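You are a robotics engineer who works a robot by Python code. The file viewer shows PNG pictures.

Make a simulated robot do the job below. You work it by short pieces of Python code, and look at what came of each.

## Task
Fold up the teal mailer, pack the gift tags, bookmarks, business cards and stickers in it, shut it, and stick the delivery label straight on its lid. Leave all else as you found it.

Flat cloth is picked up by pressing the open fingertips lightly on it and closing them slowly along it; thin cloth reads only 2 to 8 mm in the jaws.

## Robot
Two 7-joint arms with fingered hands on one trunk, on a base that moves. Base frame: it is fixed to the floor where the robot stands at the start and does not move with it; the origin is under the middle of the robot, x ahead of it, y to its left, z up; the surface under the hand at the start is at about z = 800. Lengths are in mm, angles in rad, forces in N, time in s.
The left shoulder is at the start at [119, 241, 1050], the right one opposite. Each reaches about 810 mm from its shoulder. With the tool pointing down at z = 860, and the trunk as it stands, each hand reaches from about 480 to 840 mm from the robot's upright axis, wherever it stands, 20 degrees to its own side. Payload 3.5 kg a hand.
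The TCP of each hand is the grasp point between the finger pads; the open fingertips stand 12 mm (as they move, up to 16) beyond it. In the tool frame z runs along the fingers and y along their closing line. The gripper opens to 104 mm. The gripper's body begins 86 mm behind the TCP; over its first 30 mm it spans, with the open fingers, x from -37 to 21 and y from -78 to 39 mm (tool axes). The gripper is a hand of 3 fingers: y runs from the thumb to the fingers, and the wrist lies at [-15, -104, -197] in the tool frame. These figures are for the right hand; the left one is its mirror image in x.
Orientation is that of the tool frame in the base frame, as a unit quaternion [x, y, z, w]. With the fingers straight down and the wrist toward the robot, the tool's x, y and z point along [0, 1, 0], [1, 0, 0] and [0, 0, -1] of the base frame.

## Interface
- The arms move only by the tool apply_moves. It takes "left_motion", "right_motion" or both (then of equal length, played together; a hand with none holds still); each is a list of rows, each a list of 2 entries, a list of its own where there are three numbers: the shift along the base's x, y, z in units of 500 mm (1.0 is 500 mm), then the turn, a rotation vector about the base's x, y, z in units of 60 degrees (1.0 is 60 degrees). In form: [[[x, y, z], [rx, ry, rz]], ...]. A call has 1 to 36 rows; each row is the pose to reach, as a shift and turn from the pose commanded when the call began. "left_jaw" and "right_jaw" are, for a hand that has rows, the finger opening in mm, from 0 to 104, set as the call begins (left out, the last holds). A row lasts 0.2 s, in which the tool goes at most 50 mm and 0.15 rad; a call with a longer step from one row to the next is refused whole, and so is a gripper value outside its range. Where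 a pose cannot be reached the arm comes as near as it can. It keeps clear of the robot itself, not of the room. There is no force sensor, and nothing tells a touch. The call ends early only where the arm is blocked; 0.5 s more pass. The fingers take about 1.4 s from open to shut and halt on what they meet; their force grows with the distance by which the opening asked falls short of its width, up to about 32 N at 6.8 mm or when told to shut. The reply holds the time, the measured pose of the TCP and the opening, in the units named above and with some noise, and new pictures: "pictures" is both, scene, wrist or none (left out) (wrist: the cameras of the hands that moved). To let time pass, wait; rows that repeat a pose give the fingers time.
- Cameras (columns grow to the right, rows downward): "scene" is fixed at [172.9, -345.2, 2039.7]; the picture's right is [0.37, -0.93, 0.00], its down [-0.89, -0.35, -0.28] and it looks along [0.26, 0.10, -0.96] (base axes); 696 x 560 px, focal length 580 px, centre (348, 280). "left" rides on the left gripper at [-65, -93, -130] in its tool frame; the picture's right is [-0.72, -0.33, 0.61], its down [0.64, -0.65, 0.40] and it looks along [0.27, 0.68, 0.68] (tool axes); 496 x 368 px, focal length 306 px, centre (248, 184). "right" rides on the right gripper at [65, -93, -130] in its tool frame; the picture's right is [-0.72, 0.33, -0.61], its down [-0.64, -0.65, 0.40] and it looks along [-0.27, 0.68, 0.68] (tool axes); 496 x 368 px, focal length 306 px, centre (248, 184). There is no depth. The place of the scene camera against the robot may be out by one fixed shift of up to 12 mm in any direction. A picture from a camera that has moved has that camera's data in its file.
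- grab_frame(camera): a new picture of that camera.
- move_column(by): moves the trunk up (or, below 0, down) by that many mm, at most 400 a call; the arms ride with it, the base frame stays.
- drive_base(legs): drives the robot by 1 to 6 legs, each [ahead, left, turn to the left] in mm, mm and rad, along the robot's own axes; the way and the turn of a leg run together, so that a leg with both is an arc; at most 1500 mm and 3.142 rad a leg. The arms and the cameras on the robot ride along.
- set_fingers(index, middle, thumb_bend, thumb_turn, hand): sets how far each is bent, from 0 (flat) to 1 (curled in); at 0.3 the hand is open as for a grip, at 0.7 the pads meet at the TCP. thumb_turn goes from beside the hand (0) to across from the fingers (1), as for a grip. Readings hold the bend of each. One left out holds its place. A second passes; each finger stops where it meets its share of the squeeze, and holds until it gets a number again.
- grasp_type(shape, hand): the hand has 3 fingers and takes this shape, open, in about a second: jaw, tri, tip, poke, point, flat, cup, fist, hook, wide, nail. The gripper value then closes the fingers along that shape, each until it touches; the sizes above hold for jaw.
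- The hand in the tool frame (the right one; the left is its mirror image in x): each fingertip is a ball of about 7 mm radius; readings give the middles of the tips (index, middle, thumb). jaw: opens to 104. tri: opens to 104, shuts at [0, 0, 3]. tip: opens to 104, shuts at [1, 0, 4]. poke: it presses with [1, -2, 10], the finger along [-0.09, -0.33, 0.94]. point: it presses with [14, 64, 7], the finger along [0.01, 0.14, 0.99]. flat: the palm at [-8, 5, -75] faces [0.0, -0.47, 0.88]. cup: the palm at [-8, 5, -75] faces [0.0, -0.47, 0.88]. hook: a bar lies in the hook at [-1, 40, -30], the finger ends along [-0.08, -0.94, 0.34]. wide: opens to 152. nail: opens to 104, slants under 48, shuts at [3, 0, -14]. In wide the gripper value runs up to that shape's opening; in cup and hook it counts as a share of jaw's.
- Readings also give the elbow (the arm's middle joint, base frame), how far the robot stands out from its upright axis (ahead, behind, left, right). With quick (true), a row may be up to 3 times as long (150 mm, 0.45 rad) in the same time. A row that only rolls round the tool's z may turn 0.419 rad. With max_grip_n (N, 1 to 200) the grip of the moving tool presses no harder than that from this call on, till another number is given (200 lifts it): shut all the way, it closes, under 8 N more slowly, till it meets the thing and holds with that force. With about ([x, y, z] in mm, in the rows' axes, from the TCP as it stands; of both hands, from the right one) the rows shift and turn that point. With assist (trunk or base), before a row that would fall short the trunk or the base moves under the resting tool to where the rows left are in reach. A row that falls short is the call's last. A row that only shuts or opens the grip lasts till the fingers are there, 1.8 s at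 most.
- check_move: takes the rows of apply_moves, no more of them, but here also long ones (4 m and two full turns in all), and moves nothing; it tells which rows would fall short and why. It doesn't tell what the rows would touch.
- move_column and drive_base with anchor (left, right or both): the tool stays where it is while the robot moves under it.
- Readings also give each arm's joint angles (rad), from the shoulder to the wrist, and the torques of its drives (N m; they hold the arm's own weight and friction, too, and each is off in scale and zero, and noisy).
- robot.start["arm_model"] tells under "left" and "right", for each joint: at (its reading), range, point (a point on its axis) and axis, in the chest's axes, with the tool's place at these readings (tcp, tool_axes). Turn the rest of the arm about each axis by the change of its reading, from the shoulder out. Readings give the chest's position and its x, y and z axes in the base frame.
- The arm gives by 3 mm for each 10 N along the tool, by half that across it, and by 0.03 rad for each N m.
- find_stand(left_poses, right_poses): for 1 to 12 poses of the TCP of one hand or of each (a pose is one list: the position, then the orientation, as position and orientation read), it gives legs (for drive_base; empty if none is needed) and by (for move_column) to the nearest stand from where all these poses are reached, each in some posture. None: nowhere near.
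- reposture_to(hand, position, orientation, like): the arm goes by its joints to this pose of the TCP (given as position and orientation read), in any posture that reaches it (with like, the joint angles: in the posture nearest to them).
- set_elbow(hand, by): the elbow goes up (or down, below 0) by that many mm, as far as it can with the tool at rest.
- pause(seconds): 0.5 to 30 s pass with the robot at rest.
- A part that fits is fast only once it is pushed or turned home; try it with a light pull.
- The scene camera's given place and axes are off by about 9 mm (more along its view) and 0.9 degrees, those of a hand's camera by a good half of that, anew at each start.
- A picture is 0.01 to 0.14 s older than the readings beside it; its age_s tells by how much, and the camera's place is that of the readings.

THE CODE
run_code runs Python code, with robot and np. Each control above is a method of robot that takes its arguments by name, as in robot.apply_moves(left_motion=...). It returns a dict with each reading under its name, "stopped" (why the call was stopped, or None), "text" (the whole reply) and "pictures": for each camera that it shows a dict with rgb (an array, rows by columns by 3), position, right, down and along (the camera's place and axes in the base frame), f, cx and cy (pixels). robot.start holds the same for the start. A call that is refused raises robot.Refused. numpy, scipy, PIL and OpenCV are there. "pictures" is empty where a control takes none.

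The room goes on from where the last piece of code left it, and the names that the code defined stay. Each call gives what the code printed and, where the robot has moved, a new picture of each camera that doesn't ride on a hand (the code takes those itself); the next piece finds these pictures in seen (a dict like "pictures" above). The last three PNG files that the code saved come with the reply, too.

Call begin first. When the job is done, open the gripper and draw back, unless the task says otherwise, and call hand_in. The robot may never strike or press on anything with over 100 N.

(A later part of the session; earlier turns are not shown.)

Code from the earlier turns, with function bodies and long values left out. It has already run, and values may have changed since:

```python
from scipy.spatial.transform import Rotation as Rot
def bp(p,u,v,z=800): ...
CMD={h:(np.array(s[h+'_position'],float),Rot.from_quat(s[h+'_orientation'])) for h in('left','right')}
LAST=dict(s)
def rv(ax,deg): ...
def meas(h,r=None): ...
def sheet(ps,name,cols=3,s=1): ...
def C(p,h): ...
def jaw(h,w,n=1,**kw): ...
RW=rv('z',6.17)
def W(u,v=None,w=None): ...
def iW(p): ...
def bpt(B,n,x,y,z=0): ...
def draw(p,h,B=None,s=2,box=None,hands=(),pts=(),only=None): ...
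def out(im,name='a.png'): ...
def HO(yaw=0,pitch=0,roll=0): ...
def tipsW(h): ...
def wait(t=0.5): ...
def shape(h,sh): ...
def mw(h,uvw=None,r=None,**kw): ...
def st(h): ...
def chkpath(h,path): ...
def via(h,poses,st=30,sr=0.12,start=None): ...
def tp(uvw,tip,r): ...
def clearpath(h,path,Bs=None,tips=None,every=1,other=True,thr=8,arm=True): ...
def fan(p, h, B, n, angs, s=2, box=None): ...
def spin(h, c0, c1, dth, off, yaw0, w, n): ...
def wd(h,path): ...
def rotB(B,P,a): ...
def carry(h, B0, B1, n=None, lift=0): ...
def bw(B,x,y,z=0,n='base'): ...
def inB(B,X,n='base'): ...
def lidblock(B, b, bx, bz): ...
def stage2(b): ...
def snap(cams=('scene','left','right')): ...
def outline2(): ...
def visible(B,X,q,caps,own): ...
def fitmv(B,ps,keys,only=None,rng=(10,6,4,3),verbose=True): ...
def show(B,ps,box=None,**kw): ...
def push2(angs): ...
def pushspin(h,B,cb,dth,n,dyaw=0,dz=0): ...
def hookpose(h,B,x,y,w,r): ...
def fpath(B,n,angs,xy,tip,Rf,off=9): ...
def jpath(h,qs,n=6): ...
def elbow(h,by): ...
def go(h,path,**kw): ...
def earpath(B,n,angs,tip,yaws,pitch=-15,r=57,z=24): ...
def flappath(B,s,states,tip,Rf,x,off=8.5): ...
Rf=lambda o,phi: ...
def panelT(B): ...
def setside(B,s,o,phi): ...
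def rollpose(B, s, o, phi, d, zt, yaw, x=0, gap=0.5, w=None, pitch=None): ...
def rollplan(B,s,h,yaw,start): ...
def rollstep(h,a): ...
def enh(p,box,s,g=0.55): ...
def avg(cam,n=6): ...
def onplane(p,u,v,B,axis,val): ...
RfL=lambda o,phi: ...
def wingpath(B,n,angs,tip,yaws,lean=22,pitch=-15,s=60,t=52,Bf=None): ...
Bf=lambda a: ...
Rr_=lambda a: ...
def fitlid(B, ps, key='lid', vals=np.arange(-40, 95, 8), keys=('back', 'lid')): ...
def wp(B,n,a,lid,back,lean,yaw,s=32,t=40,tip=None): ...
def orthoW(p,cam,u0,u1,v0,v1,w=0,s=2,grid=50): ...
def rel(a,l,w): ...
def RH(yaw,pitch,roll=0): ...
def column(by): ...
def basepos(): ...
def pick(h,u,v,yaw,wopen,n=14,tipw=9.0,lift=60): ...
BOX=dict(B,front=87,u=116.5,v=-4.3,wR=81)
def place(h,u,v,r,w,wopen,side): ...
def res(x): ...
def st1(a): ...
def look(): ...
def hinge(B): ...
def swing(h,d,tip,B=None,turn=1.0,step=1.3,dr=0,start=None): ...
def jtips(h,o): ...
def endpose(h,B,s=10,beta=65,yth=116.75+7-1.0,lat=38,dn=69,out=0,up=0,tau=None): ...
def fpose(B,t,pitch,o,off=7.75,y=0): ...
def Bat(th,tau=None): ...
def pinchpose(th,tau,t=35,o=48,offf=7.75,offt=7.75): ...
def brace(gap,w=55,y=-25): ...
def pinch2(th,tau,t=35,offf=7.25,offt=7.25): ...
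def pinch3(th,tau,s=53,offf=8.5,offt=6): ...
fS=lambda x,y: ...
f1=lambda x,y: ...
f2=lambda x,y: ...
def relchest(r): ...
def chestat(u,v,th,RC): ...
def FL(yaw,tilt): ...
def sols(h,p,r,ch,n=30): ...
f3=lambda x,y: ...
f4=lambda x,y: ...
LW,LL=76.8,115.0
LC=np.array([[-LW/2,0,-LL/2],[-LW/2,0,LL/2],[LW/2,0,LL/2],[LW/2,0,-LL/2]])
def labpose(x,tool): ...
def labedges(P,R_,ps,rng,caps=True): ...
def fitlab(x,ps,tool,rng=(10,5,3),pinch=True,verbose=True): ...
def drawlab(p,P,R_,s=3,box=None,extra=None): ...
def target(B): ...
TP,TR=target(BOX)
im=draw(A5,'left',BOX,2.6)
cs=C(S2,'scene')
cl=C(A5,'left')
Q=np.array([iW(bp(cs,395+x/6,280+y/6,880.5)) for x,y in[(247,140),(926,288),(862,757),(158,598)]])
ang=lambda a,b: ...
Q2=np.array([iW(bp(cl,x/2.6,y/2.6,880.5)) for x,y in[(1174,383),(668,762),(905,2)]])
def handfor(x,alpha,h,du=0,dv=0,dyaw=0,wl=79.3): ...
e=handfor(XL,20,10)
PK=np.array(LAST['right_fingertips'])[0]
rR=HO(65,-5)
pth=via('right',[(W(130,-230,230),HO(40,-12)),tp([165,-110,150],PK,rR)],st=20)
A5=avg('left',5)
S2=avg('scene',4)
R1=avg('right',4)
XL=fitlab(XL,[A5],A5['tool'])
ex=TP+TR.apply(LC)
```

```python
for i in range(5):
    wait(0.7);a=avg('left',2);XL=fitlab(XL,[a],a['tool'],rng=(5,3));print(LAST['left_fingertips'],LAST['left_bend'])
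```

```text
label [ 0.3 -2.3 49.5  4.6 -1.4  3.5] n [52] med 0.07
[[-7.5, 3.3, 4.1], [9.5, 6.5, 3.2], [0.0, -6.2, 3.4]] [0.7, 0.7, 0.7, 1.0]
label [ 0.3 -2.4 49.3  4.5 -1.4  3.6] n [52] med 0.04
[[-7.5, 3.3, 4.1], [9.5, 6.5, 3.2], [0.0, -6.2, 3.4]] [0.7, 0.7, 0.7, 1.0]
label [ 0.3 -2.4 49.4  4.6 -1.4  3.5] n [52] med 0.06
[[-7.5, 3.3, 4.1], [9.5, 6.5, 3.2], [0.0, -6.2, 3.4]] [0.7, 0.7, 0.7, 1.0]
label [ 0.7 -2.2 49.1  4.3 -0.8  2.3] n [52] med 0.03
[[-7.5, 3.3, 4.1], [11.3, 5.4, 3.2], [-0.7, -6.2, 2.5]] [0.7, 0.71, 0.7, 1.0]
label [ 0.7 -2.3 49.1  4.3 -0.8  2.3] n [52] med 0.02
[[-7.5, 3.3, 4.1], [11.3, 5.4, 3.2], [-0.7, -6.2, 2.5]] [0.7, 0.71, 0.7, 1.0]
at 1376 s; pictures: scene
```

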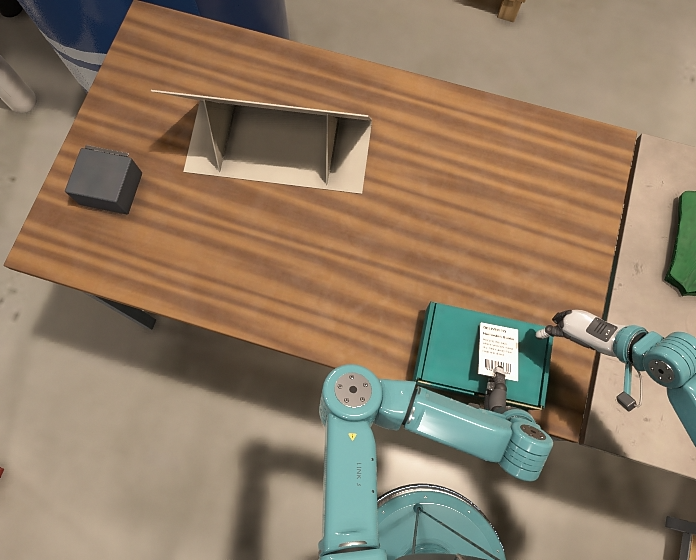

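```python
def labstate(x,tool):
    P,R_=labpose(x,tool);Cn=iW(P+R_.apply(LC));d=Cn[1]-Cn[2]
    print('far edge mid',((Cn[1]+Cn[2])/2).round(1),'edge yaw',round(np.degrees(np.arctan2(d[1],d[0]))-90,2),'w of far corners',Cn[1:3,2].round(1),'tilt',round(np.degrees(np.arcsin((Cn[0,2]-Cn[1,2])/LL)),1),'| want',iW(TP+TR.apply([0,0,LL/2]))[:2]+[-1,0]);return Cn
go('right',via('right',[tp([160,-45,125],PK,rR)],st=15))
for h_ in(5,2):
    go('left',via('left',[handfor(XL,19.5,h_,du=-1)],st=2,sr=0.015))
    A5=avg('left',3);XL=fitlab(XL,[A5],A5['tool'],rng=(5,3));labstate(XL,A5['tool'])
R1=avg('right',4);S2=avg('scene',4)
x2=fitlab(XL,[A5,R1,S2],A5['tool'],rng=(6,4,3));labstate(x2,A5['tool'])
out(drawlab(A5,*labpose(XL,A5['tool']),4.5,(180,130,420,330),extra=ex),'a.png');out(enh(R1,(0,0,330,330),3.5,0.7),'b.png')
out(drawlab(S2,*labpose(XL,A5['tool']),6,(395,280,575,430),extra=ex),'s.png')
```

```text
right [ 479.5 -578.   932.9] err [-0.1  1.   2.7] roterr [0.1 0.2 0.1] w 0.0
   q [1.239, 0.155, -1.101, 1.208, 1.194, -1.031, -0.276] elbow [ -74.2 -373.5  287.2]
left [ 386.  -561.5  923.1] err [ 0.1 -0.4  1.9] roterr [-0.  -0.2 -0. ] w 0.2
   q [1.319, 0.442, -1.583, 2.066, -2.464, 1.602, 1.698] elbow [-82.3 233.9 306.3]
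label [-0.6 -1.6 48.7  4.3 -0.8  2.4] n [43] med 0.06
far edge mid [163.7 -21.8  86. ] edge yaw 4.15 w of far corners [86. 86.] tilt 19.4 | want [164.3 -22.5]
left [ 385.9 -560.5  918.6] err [-0.9  1.7 -0.1] roterr [ 0.  -0.3 -0.2] w 0.2
   q [1.316, 0.442, -1.587, 2.061, -2.47, 1.599, 1.698] elbow [-84.4 232.8 304.2]
label [ 0.6 -3.9 49.3  4.3 -1.   2.3] n [46] med 0.07
far edge mid [165.3 -21.9  83.6] edge yaw 4.28 w of far corners [83.6 83.7] tilt 19.2 | want [164.3 -22.5]
label [ 0.4 -4.4 48.7  4.2 -1.   2.2] n [46, 55, 60] med 0.33
far edge mid [164.9 -21.6  84.2] edge yaw 4.34 w of far corners [84.1 84.3] tilt 19.3 | want [164.3 -22.5]
at 1380 s; pictures: scene, a.png, b.png, s.png
```

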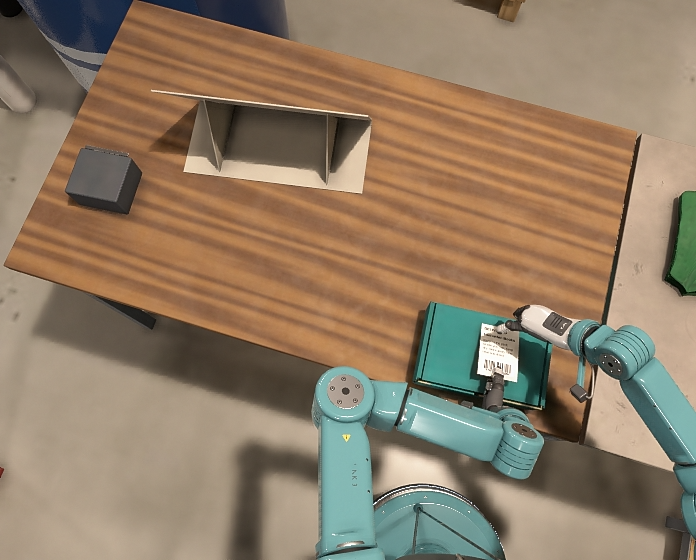

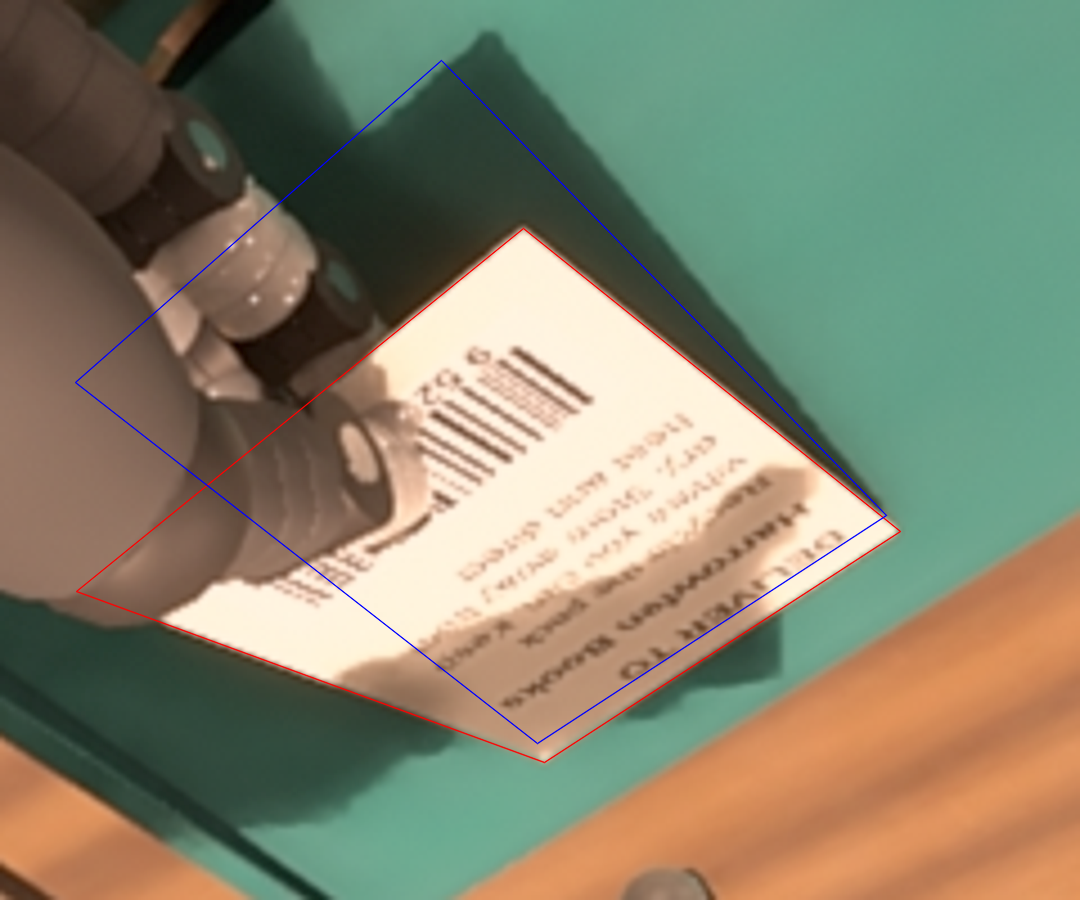

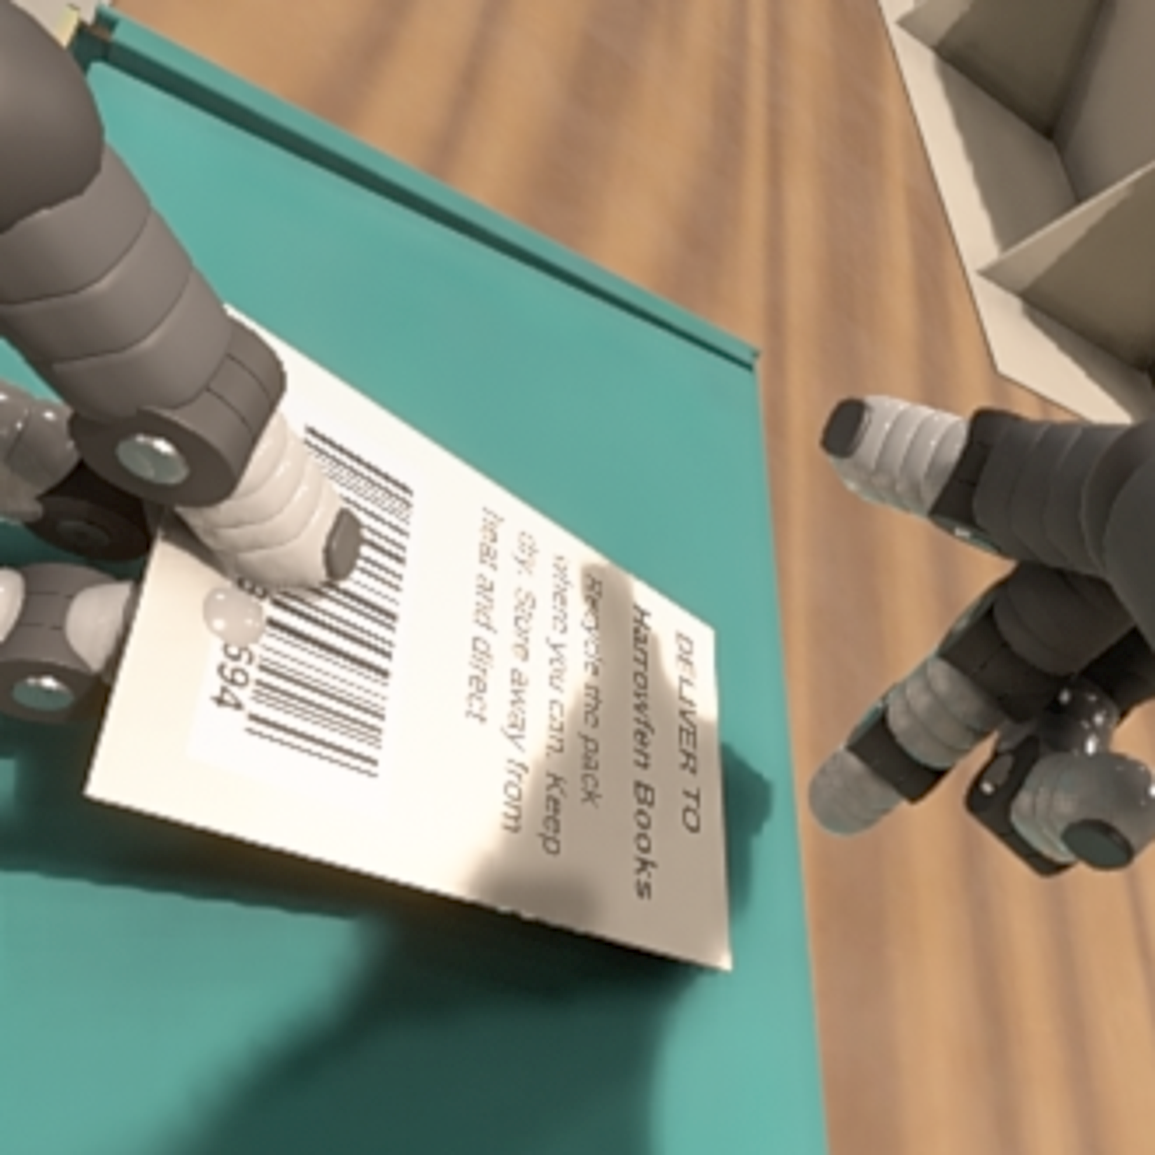

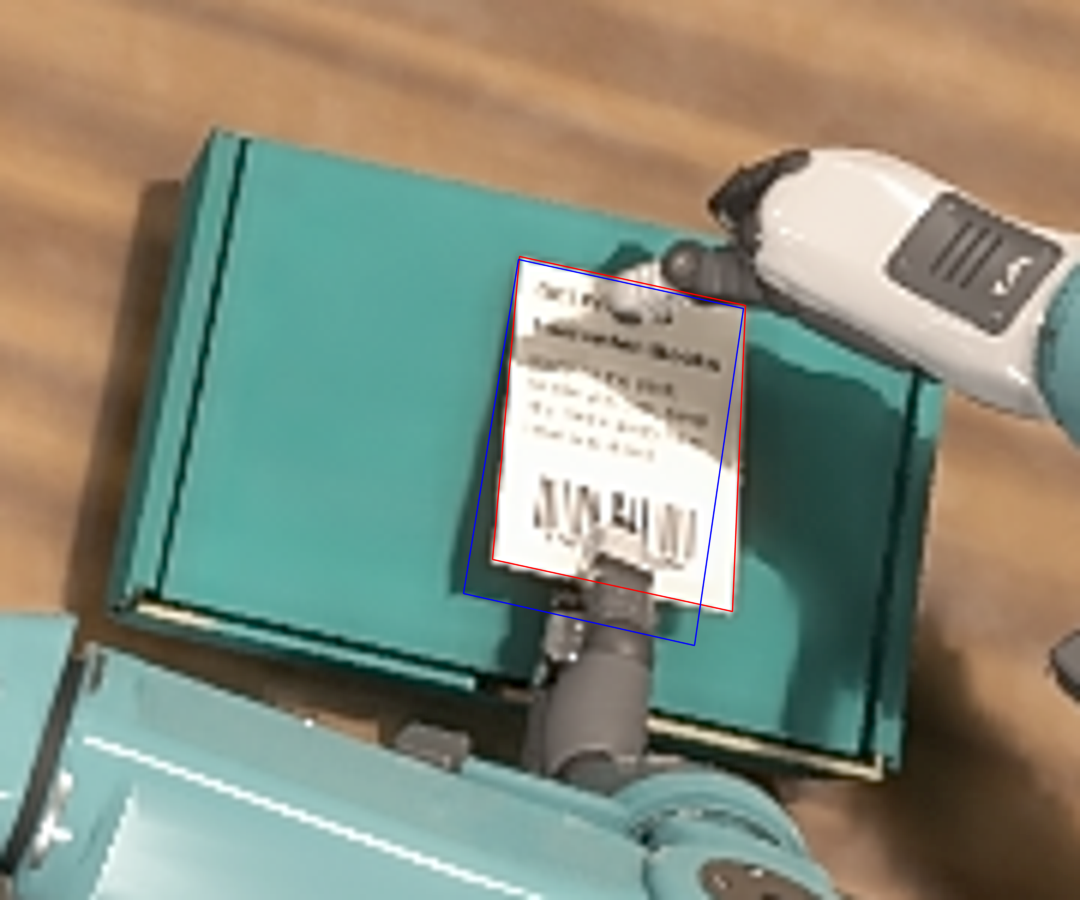

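```python
c=iW(CMD['left'][0]);mw('left',c+[-0.3,-0.3,-4],st=1.3,verbose=False);st('left')
A5=avg('left',2);XL=fitlab(XL,[A5],A5['tool'],rng=(5,3));Cn=labstate(XL,A5['tool'])
PK=np.array(LAST['right_fingertips'])[0];print(PK)
go('right',via('right',[tp([159.5,-22.5,100],PK,rR)],st=8));e=np.array([159.5,-22.5,100])-tipsW('right')[0];print(e)
A5=avg('left',2);XL=fitlab(XL,[A5],A5['tool'],rng=(5,3));Cn=labstate(XL,A5['tool'])
R1=avg('right',3);out(enh(R1,(0,0,330,330),3.5,0.7),'b.png');out(enh(A5,(180,130,420,330),4.5,0.8),'a.png')
```

```text
left W [ 63.7 -30.6 116.2] err [-1.2 -0.5  1.5] tips [[65.6, -23.2, 111.2], [65.3, -42.1, 110.5], [68.4, -29.4, 120.9]] w 0.2
label [-1.2 -3.7 48.3  4.2 -1.   2.3] n [50] med 0.04
far edge mid [163.4 -22.8  81.3] edge yaw 4.24 w of far corners [81.3 81.3] tilt 19.3 | want [164.3 -22.5]
[ 0.1 13.3  5.5]
right [ 475.3 -557.1  904.9] err [-0.2  0.8  0.6] roterr [0.  0.1 0.1] w 0.0
   q [1.204, 0.087, -1.122, 1.124, 1.159, -0.972, -0.297] elbow [ -76.3 -350.8  279.1]
[ 0.1 -0.8 -0.6]
label [-1.1 -3.5 48.6  4.3 -1.   2.1] n [49] med 0.03
far edge mid [163.7 -22.8  81.2] edge yaw 4.36 w of far corners [81.  81.3] tilt 19.2 | want [164.3 -22.5]
at 1383 s; pictures: scene, b.png, a.png
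```

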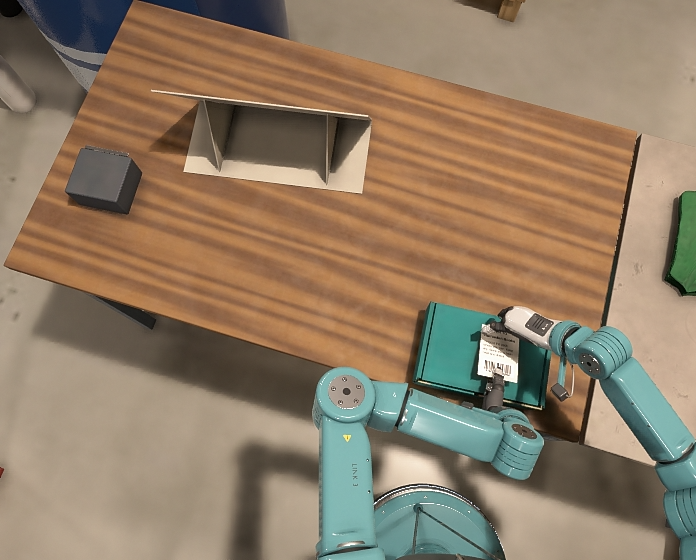

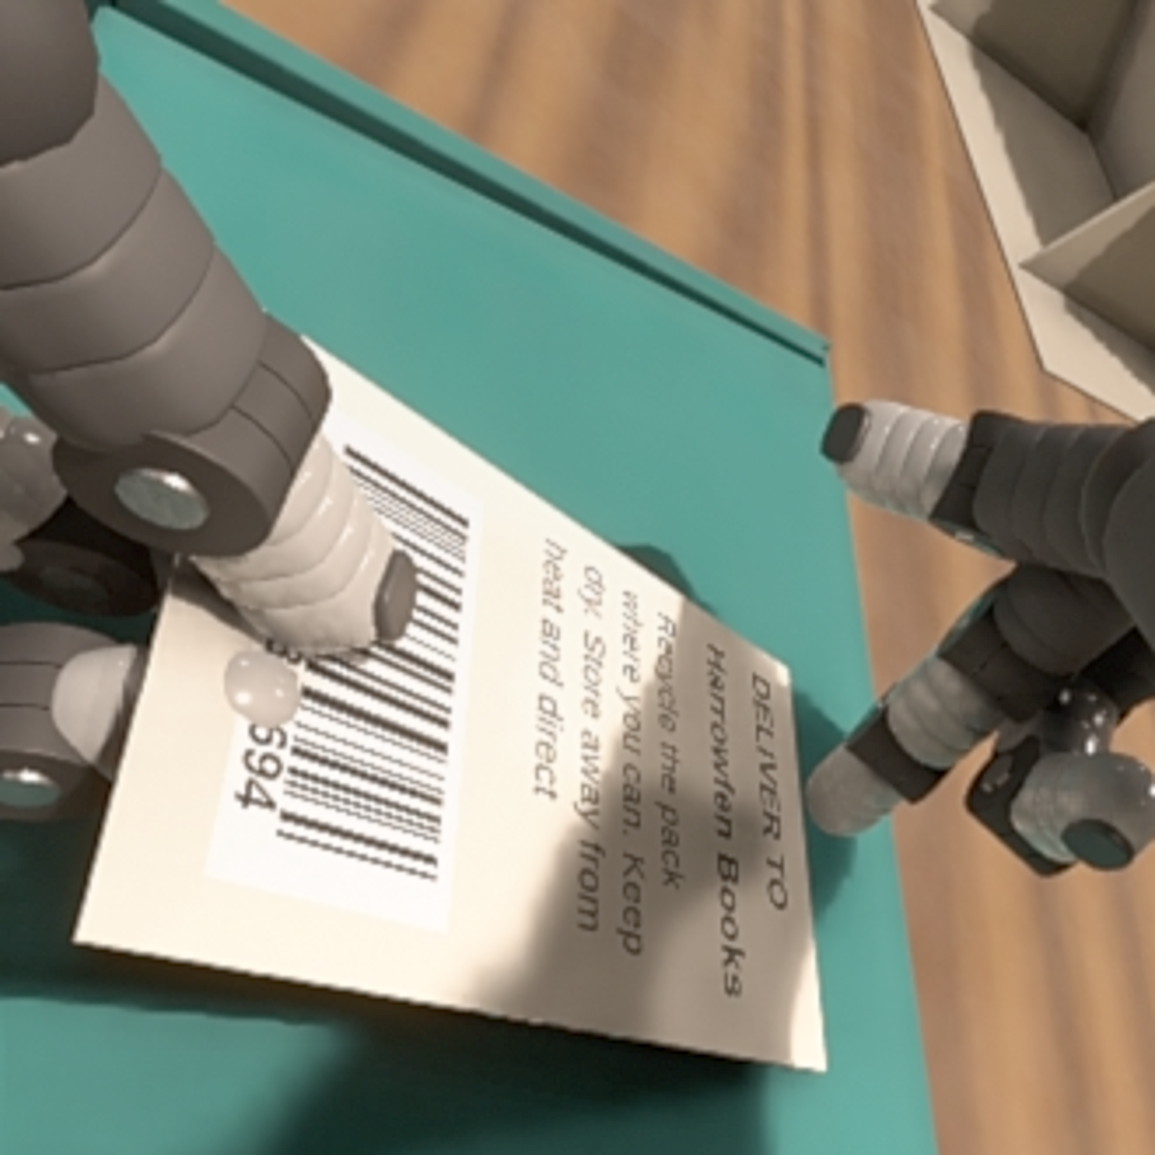

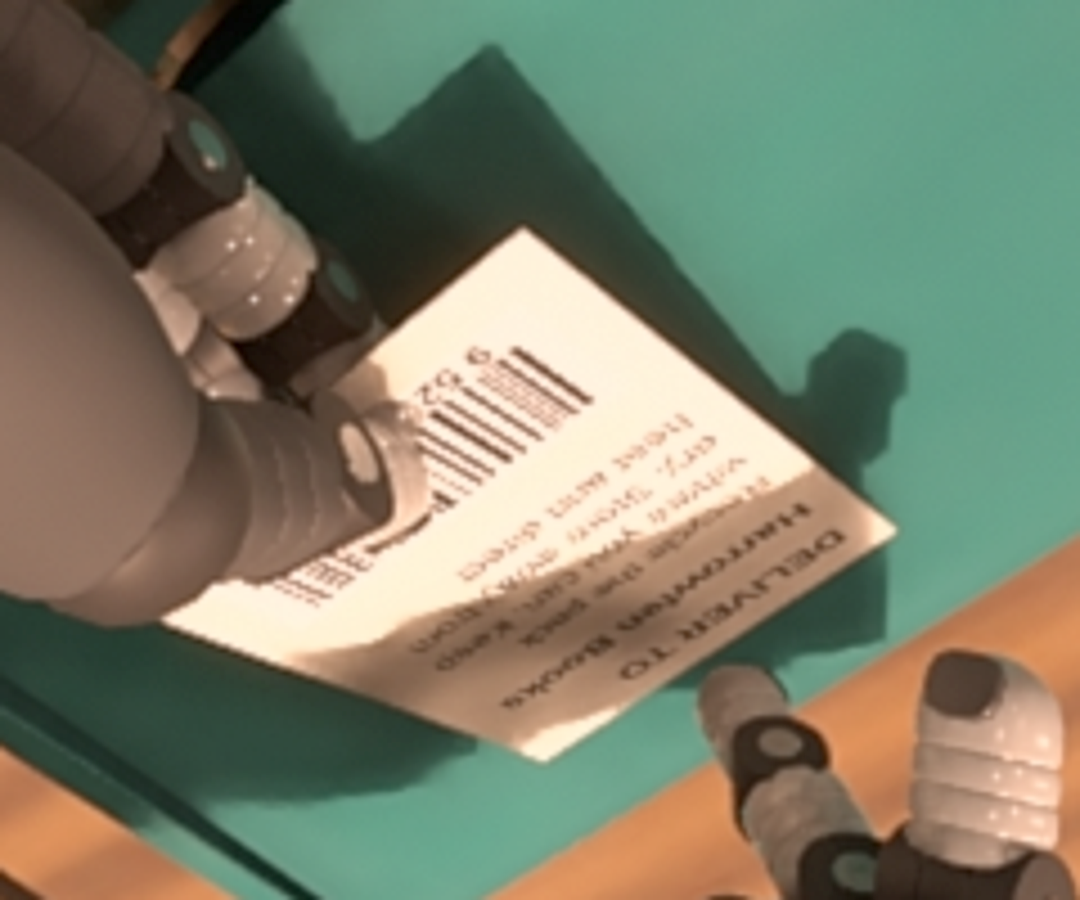

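```python
c=iW(CMD['left'][0]);mw('left',c+[0.3,0,-1.2],st=1.3,verbose=False)
go('right',via('right',[tp([157.5,-23.2,94],PK,rR),tp([157.5,-23.2,85],PK,rR)],st=1.5));st('right')
A5=avg('left',2);XL=fitlab(XL,[A5],A5['tool'],rng=(5,3),pinch=True);Cn=labstate(XL,A5['tool'])
R1=avg('right',3);out(enh(R1,(0,0,330,330),3.5,0.7),'b.png');out(enh(A5,(180,130,420,330),4.5,0.8),'a.png')
```

```text
right [ 474.3 -557.2  894. ] err [0.8 1.6 4.7] roterr [ 0.6 -0.1  0. ] w 0.0
   q [1.182, 0.091, -1.124, 1.122, 1.15, -0.946, -0.307] elbow [ -81.1 -351.   271.3]
right W [152.7 -34.2  94. ] err [0.9 1.5 4.7] tips [[156.9, -25.2, 89.4], [157.7, -44.9, 141.1], [135.8, 14.4, 128.3]] w 0.0
label [-1.2 -2.8 49.6  4.9 -0.8  2.3] n [45] med 0.06
far edge mid [163.8 -23.1  79. ] edge yaw 4.14 w of far corners [78.9 79.1] tilt 18.7 | want [164.3 -22.5]
at 1387 s; pictures: scene, b.png, a.png
```

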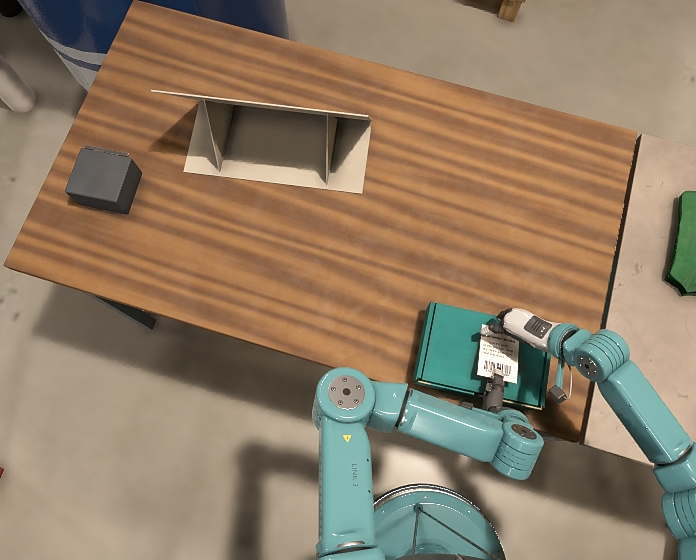

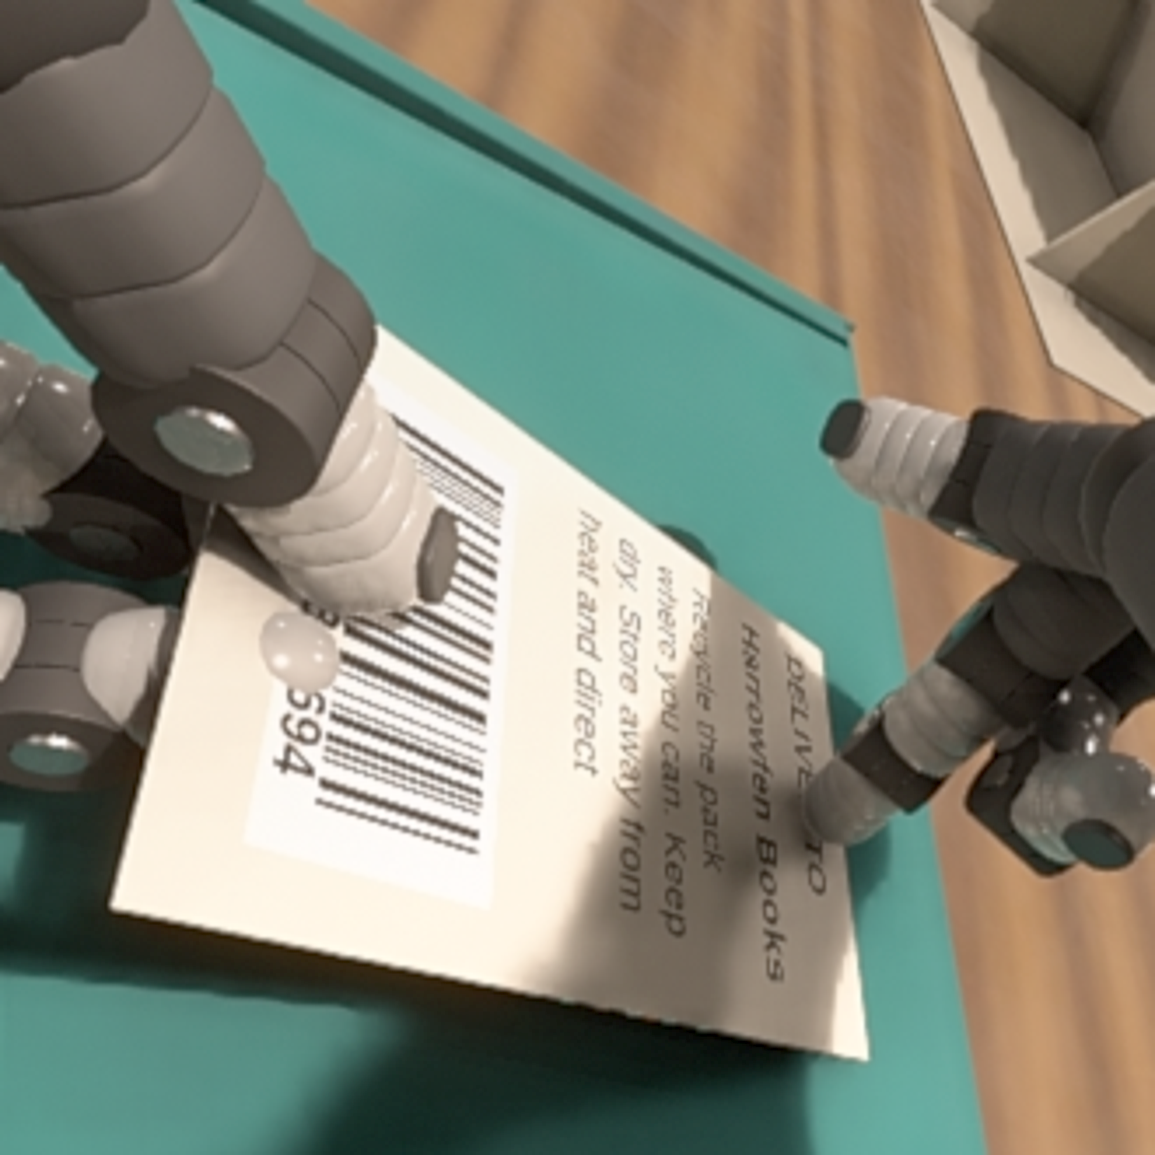

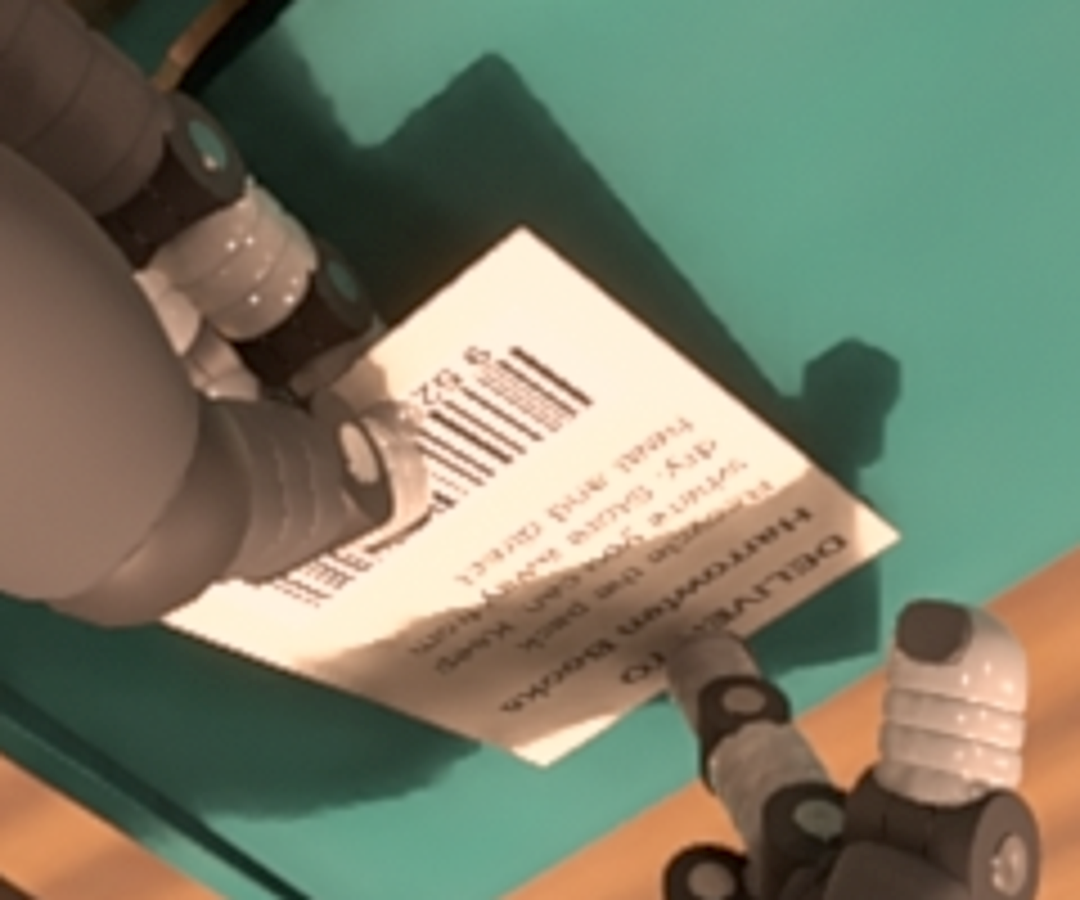

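```python
jaw('left',10);st('left');ims=[enh(avg('right',2),(0,0,330,330),2,0.7)]
c=iW(CMD['left'][0])
mw('left',c+[-6,-0.4,-5],st=1.5,verbose=False);st('left');ims.append(enh(avg('right',2),(0,0,330,330),2,0.7))
mw('left',c+[-28,-2,-5],st=2,verbose=False);st('left');ims.append(enh(avg('right',2),(0,0,330,330),2,0.7));st('right')
sheet(ims,'b.png',3,0.9)
A5=avg('left',3);S2=avg('scene',4);out(enh(A5,(100,30,496,368),3,0.8),'a.png');out(drawlab(S2,TP,TR,6,(395,280,575,430)),'s.png')
```

```text
left W [ 63.6 -30.5 114.7] err [-1.6 -0.4  1.2] tips [[61.5, -25.1, 100.6], [61.7, -42.1, 100.1], [71.2, -29.8, 125.8]] w 12.9
left W [ 59.9 -31.2 110.9] err [ 0.7 -0.7  2.4] tips [[58.2, -26.5, 97.7], [60.5, -43.0, 101.1], [67.5, -30.5, 122.0]] w 8.7
left W [ 38.4 -32.5 109. ] err [ 1.2 -0.4  0.5] tips [[36.7, -26.3, 95.9], [39.1, -44.0, 96.7], [46.1, -31.8, 120.1]] w 9.9
right W [151.7 -35.3  91.7] err [-0.1  0.4  2.4] tips [[146.5, -39.3, 91.3], [157.0, -45.6, 138.8], [133.1, 12.9, 125.5]] w 0.0
at 1393 s; pictures: scene, b.png, a.png, s.png
```

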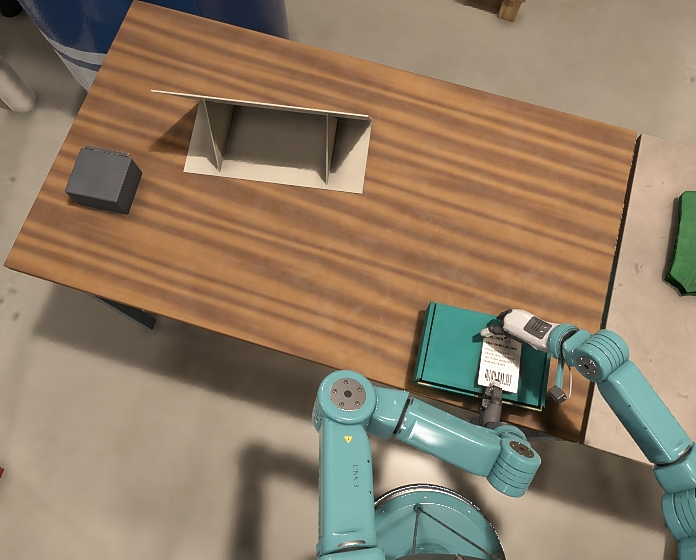

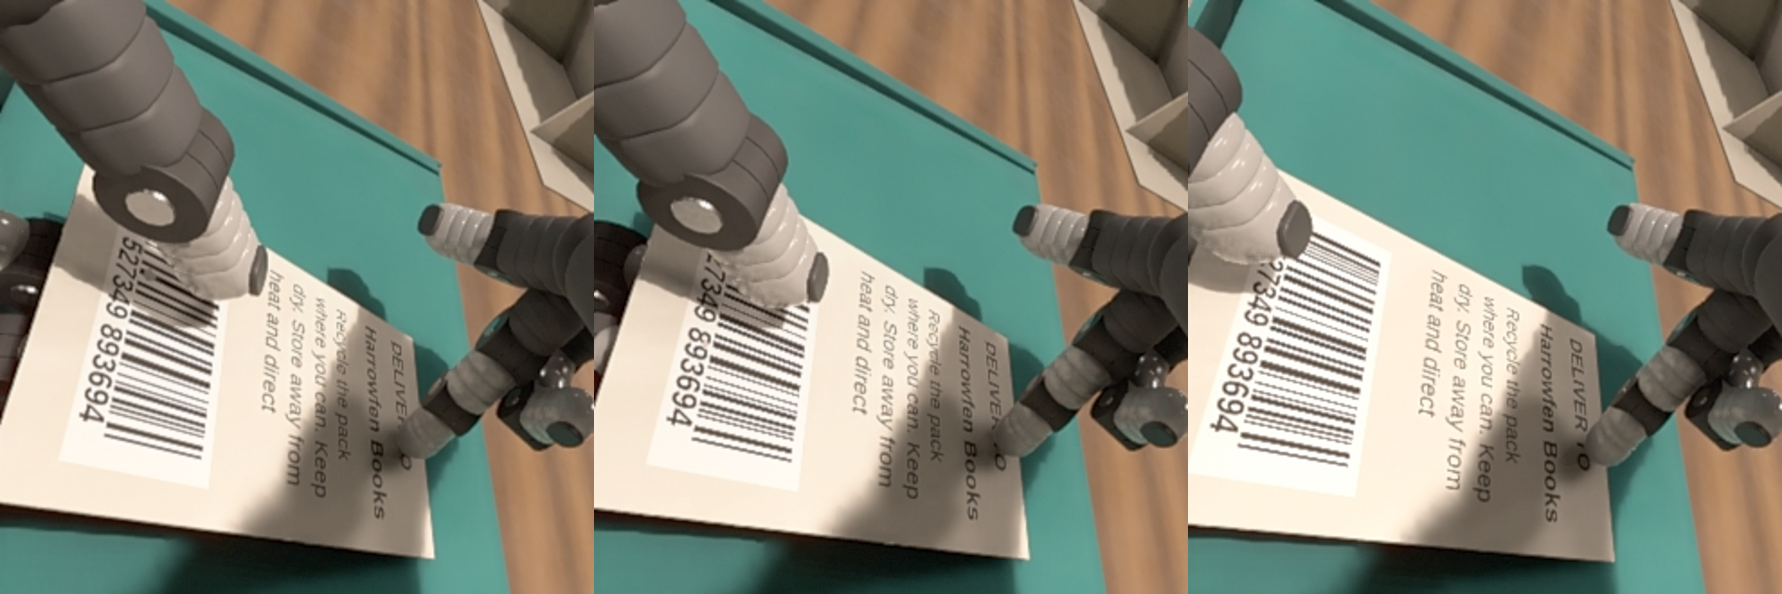

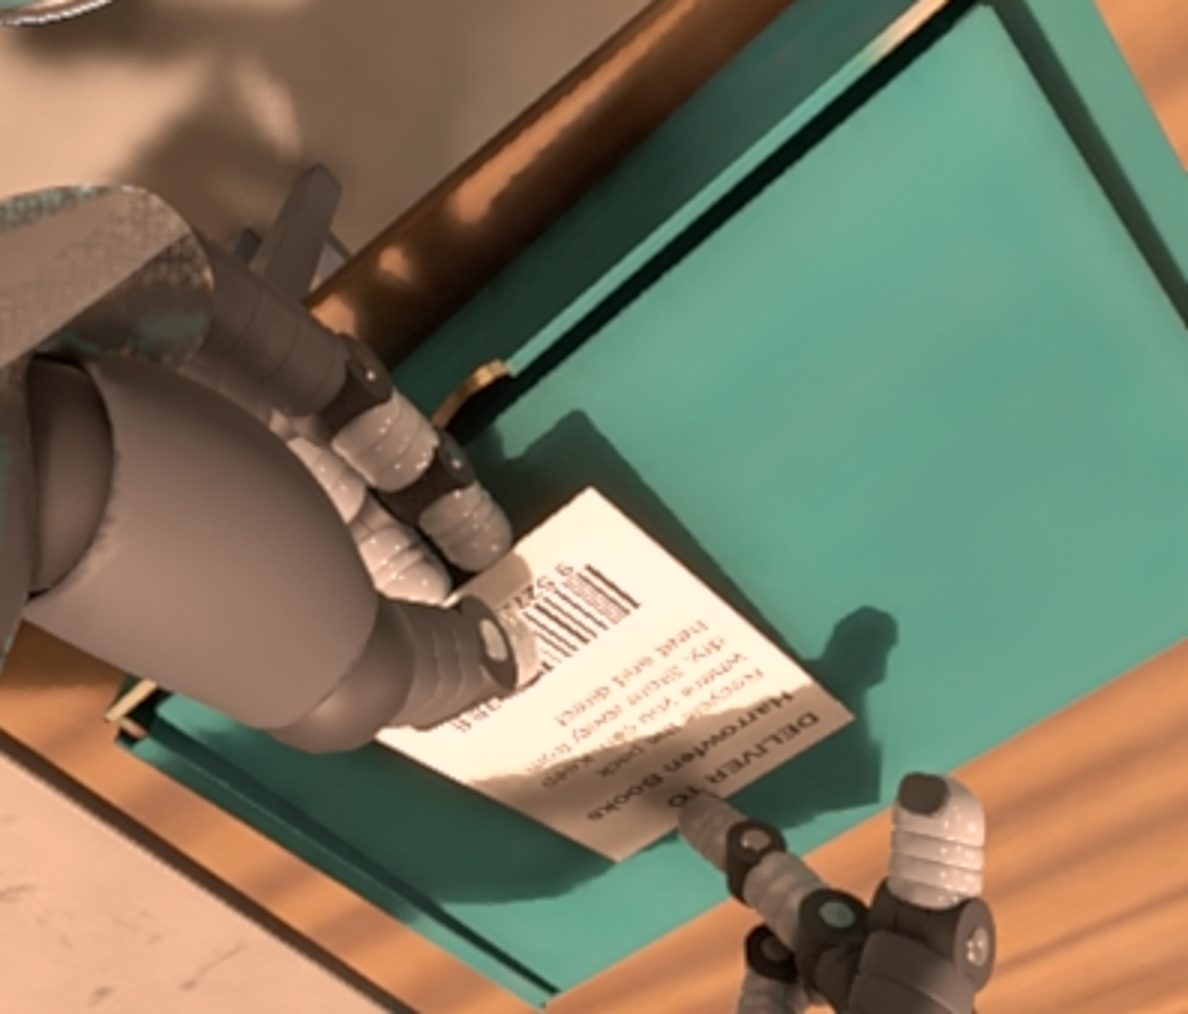

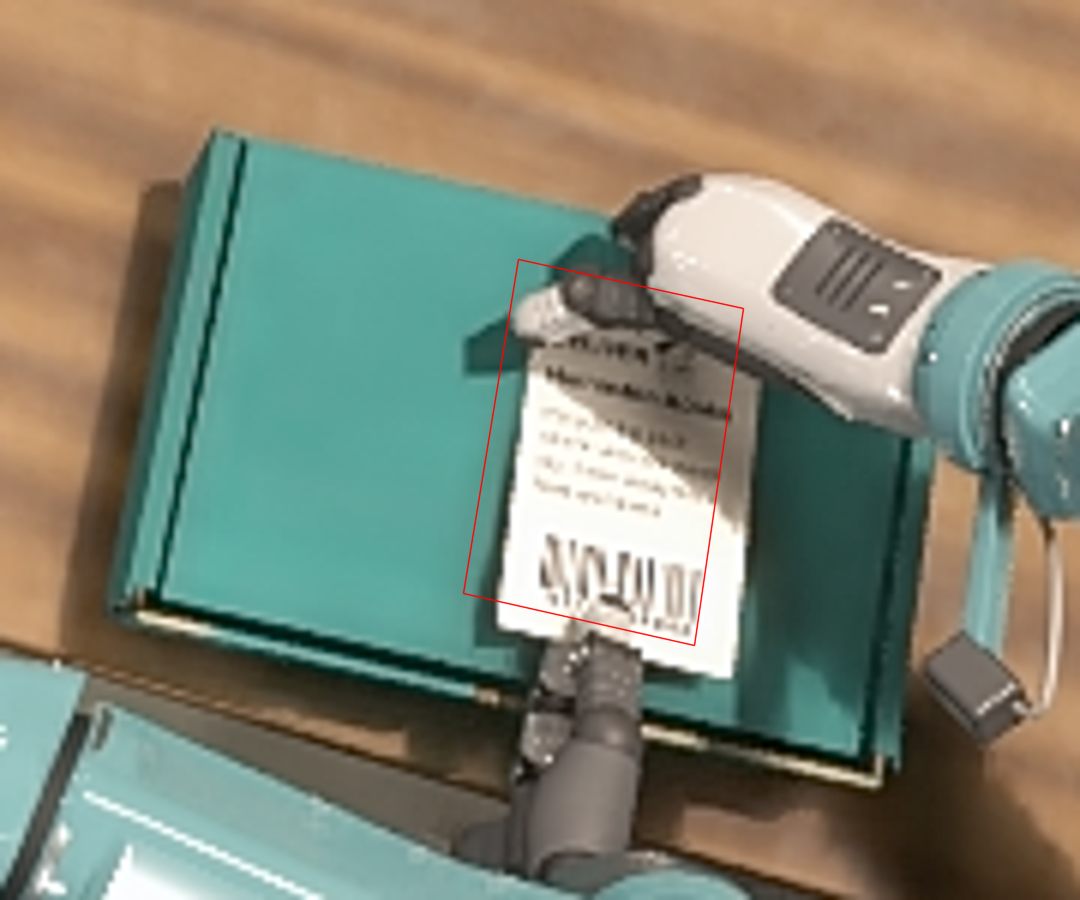

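```python
A5=avg('left',3);R1=avg('right',3);S2=avg('scene',3)
def labx(P,R_,tool): p,r=tool;return np.r_[r.inv().apply(P-p),np.degrees((r.inv()*R_).as_rotvec())]
Rl=TR*rv('x',-12);edge=W(149,-34,79.5);x0=labx(edge-Rl.apply([0,0,LL/2]),Rl,A5['tool'])
xx=fitlab(x0,[A5,R1,S2],A5['tool'],rng=(14,8,5,3),pinch=False);Cn=labstate(xx,A5['tool']);print(Cn)
P_,R_=labpose(xx,A5['tool']);print([R_.inv().apply(W(t)-P_).round(1) for t in tipsW('left')],R_.inv().apply(W(tipsW('right')[0])-P_).round(1),LAST['right_fingertips'],LAST['right_bend'])
out(drawlab(A5,P_,R_,3,(100,30,496,368)),'a.png');out(drawlab(R1,P_,R_,3,(0,0,330,330)),'b.png')
```

```text
label [ 4.7 -7.1 57.1 11.5 -0.7  3.1] n [50, 35, 58] med 0.57
far edge mid [150.  -29.8  80.8] edge yaw 4.03 w of far corners [81.2 80.4] tilt 12.1 | want [164.3 -22.5]
[[ 35.1   0.4 105.3]
 [147.3   8.5  81.2]
 [152.7 -68.1  80.4]
 [ 40.5 -76.2 104.5]]
[array([-11.6,   8.9, -55.8]), array([  6.2,   7.7, -55. ]), array([ -5.7, -16.6, -52.2])] [ 9.1 -9.5 51.3] [[3.0, -5.8, -0.1], [-9.0, -3.0, -47.6], [37.3, 38.7, -30.4]] [0.74, 0.93, 0.0, 0.08]
at 1393 s; pictures: a.png, b.png
```

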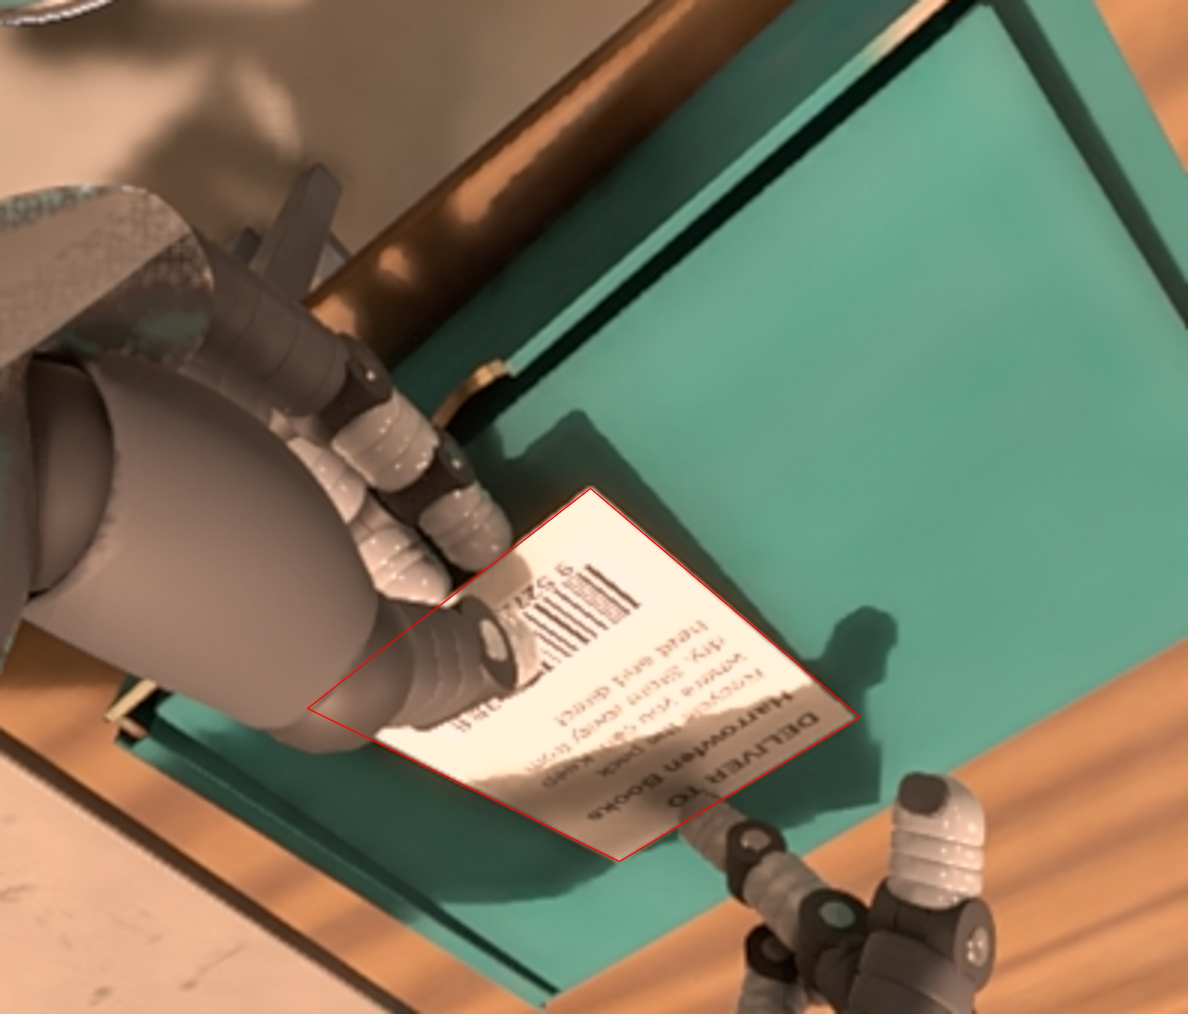

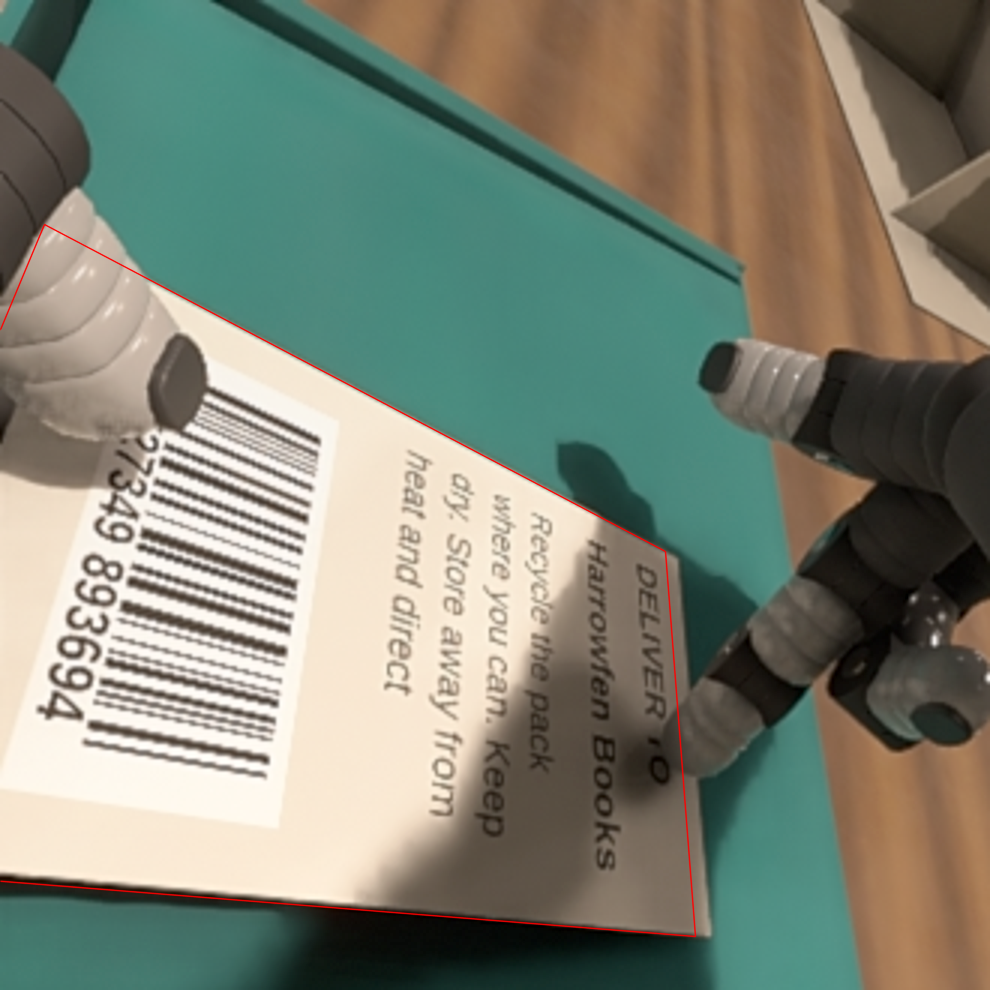

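```python
def labnow(P,R_,cams=('left','right','scene'),rng=(10,6,4,3),n=2):
    ps=[avg(c,n) for c in cams];tool=meas('left')
    xx=fitlab(labx(P,R_,tool),ps,tool,rng=rng,pinch=False);labstate(xx,tool);P,R_=labpose(xx,tool)
    print('  left tips',[R_.inv().apply(W(t)-P).round(1).tolist() for t in tipsW('left')],'right',[R_.inv().apply(W(t)-P).round(1).tolist() for t in tipsW('right')]);return P,R_,ps
c=iW(CMD['left'][0]);mw('left',c+[11,0.8,1.5],st=1.5,verbose=False);st('left')
P_,R_,ps=labnow(P_,R_)
out(drawlab(ps[0],P_,R_,3,(100,30,496,368)),'a.png');out(drawlab(ps[1],P_,R_,3,(0,0,330,330)),'b.png')
```

```text
left W [ 47.9 -32.7 109.1] err [-0.3 -1.4 -0.9] tips [[46.1, -26.5, 96.0], [48.5, -44.2, 96.8], [55.5, -32.0, 120.1]] w 10.2
label [ 3.8 -5.5 49.  10.  -0.6  2.7] n [49, 40, 56] med 0.29
far edge mid [150.9 -29.8  80.9] edge yaw 3.93 w of far corners [81.1 80.8] tilt 13.7 | want [164.3 -22.5]
  left tips [[-10.5, 10.1, -47.3], [7.3, 9.0, -46.5], [-4.5, -15.5, -44.4]] right [[9.1, -9.1, 50.1], [16.0, -57.7, 48.6], [-44.0, -39.8, 32.6]]
at 1395 s; pictures: scene, a.png, b.png
```

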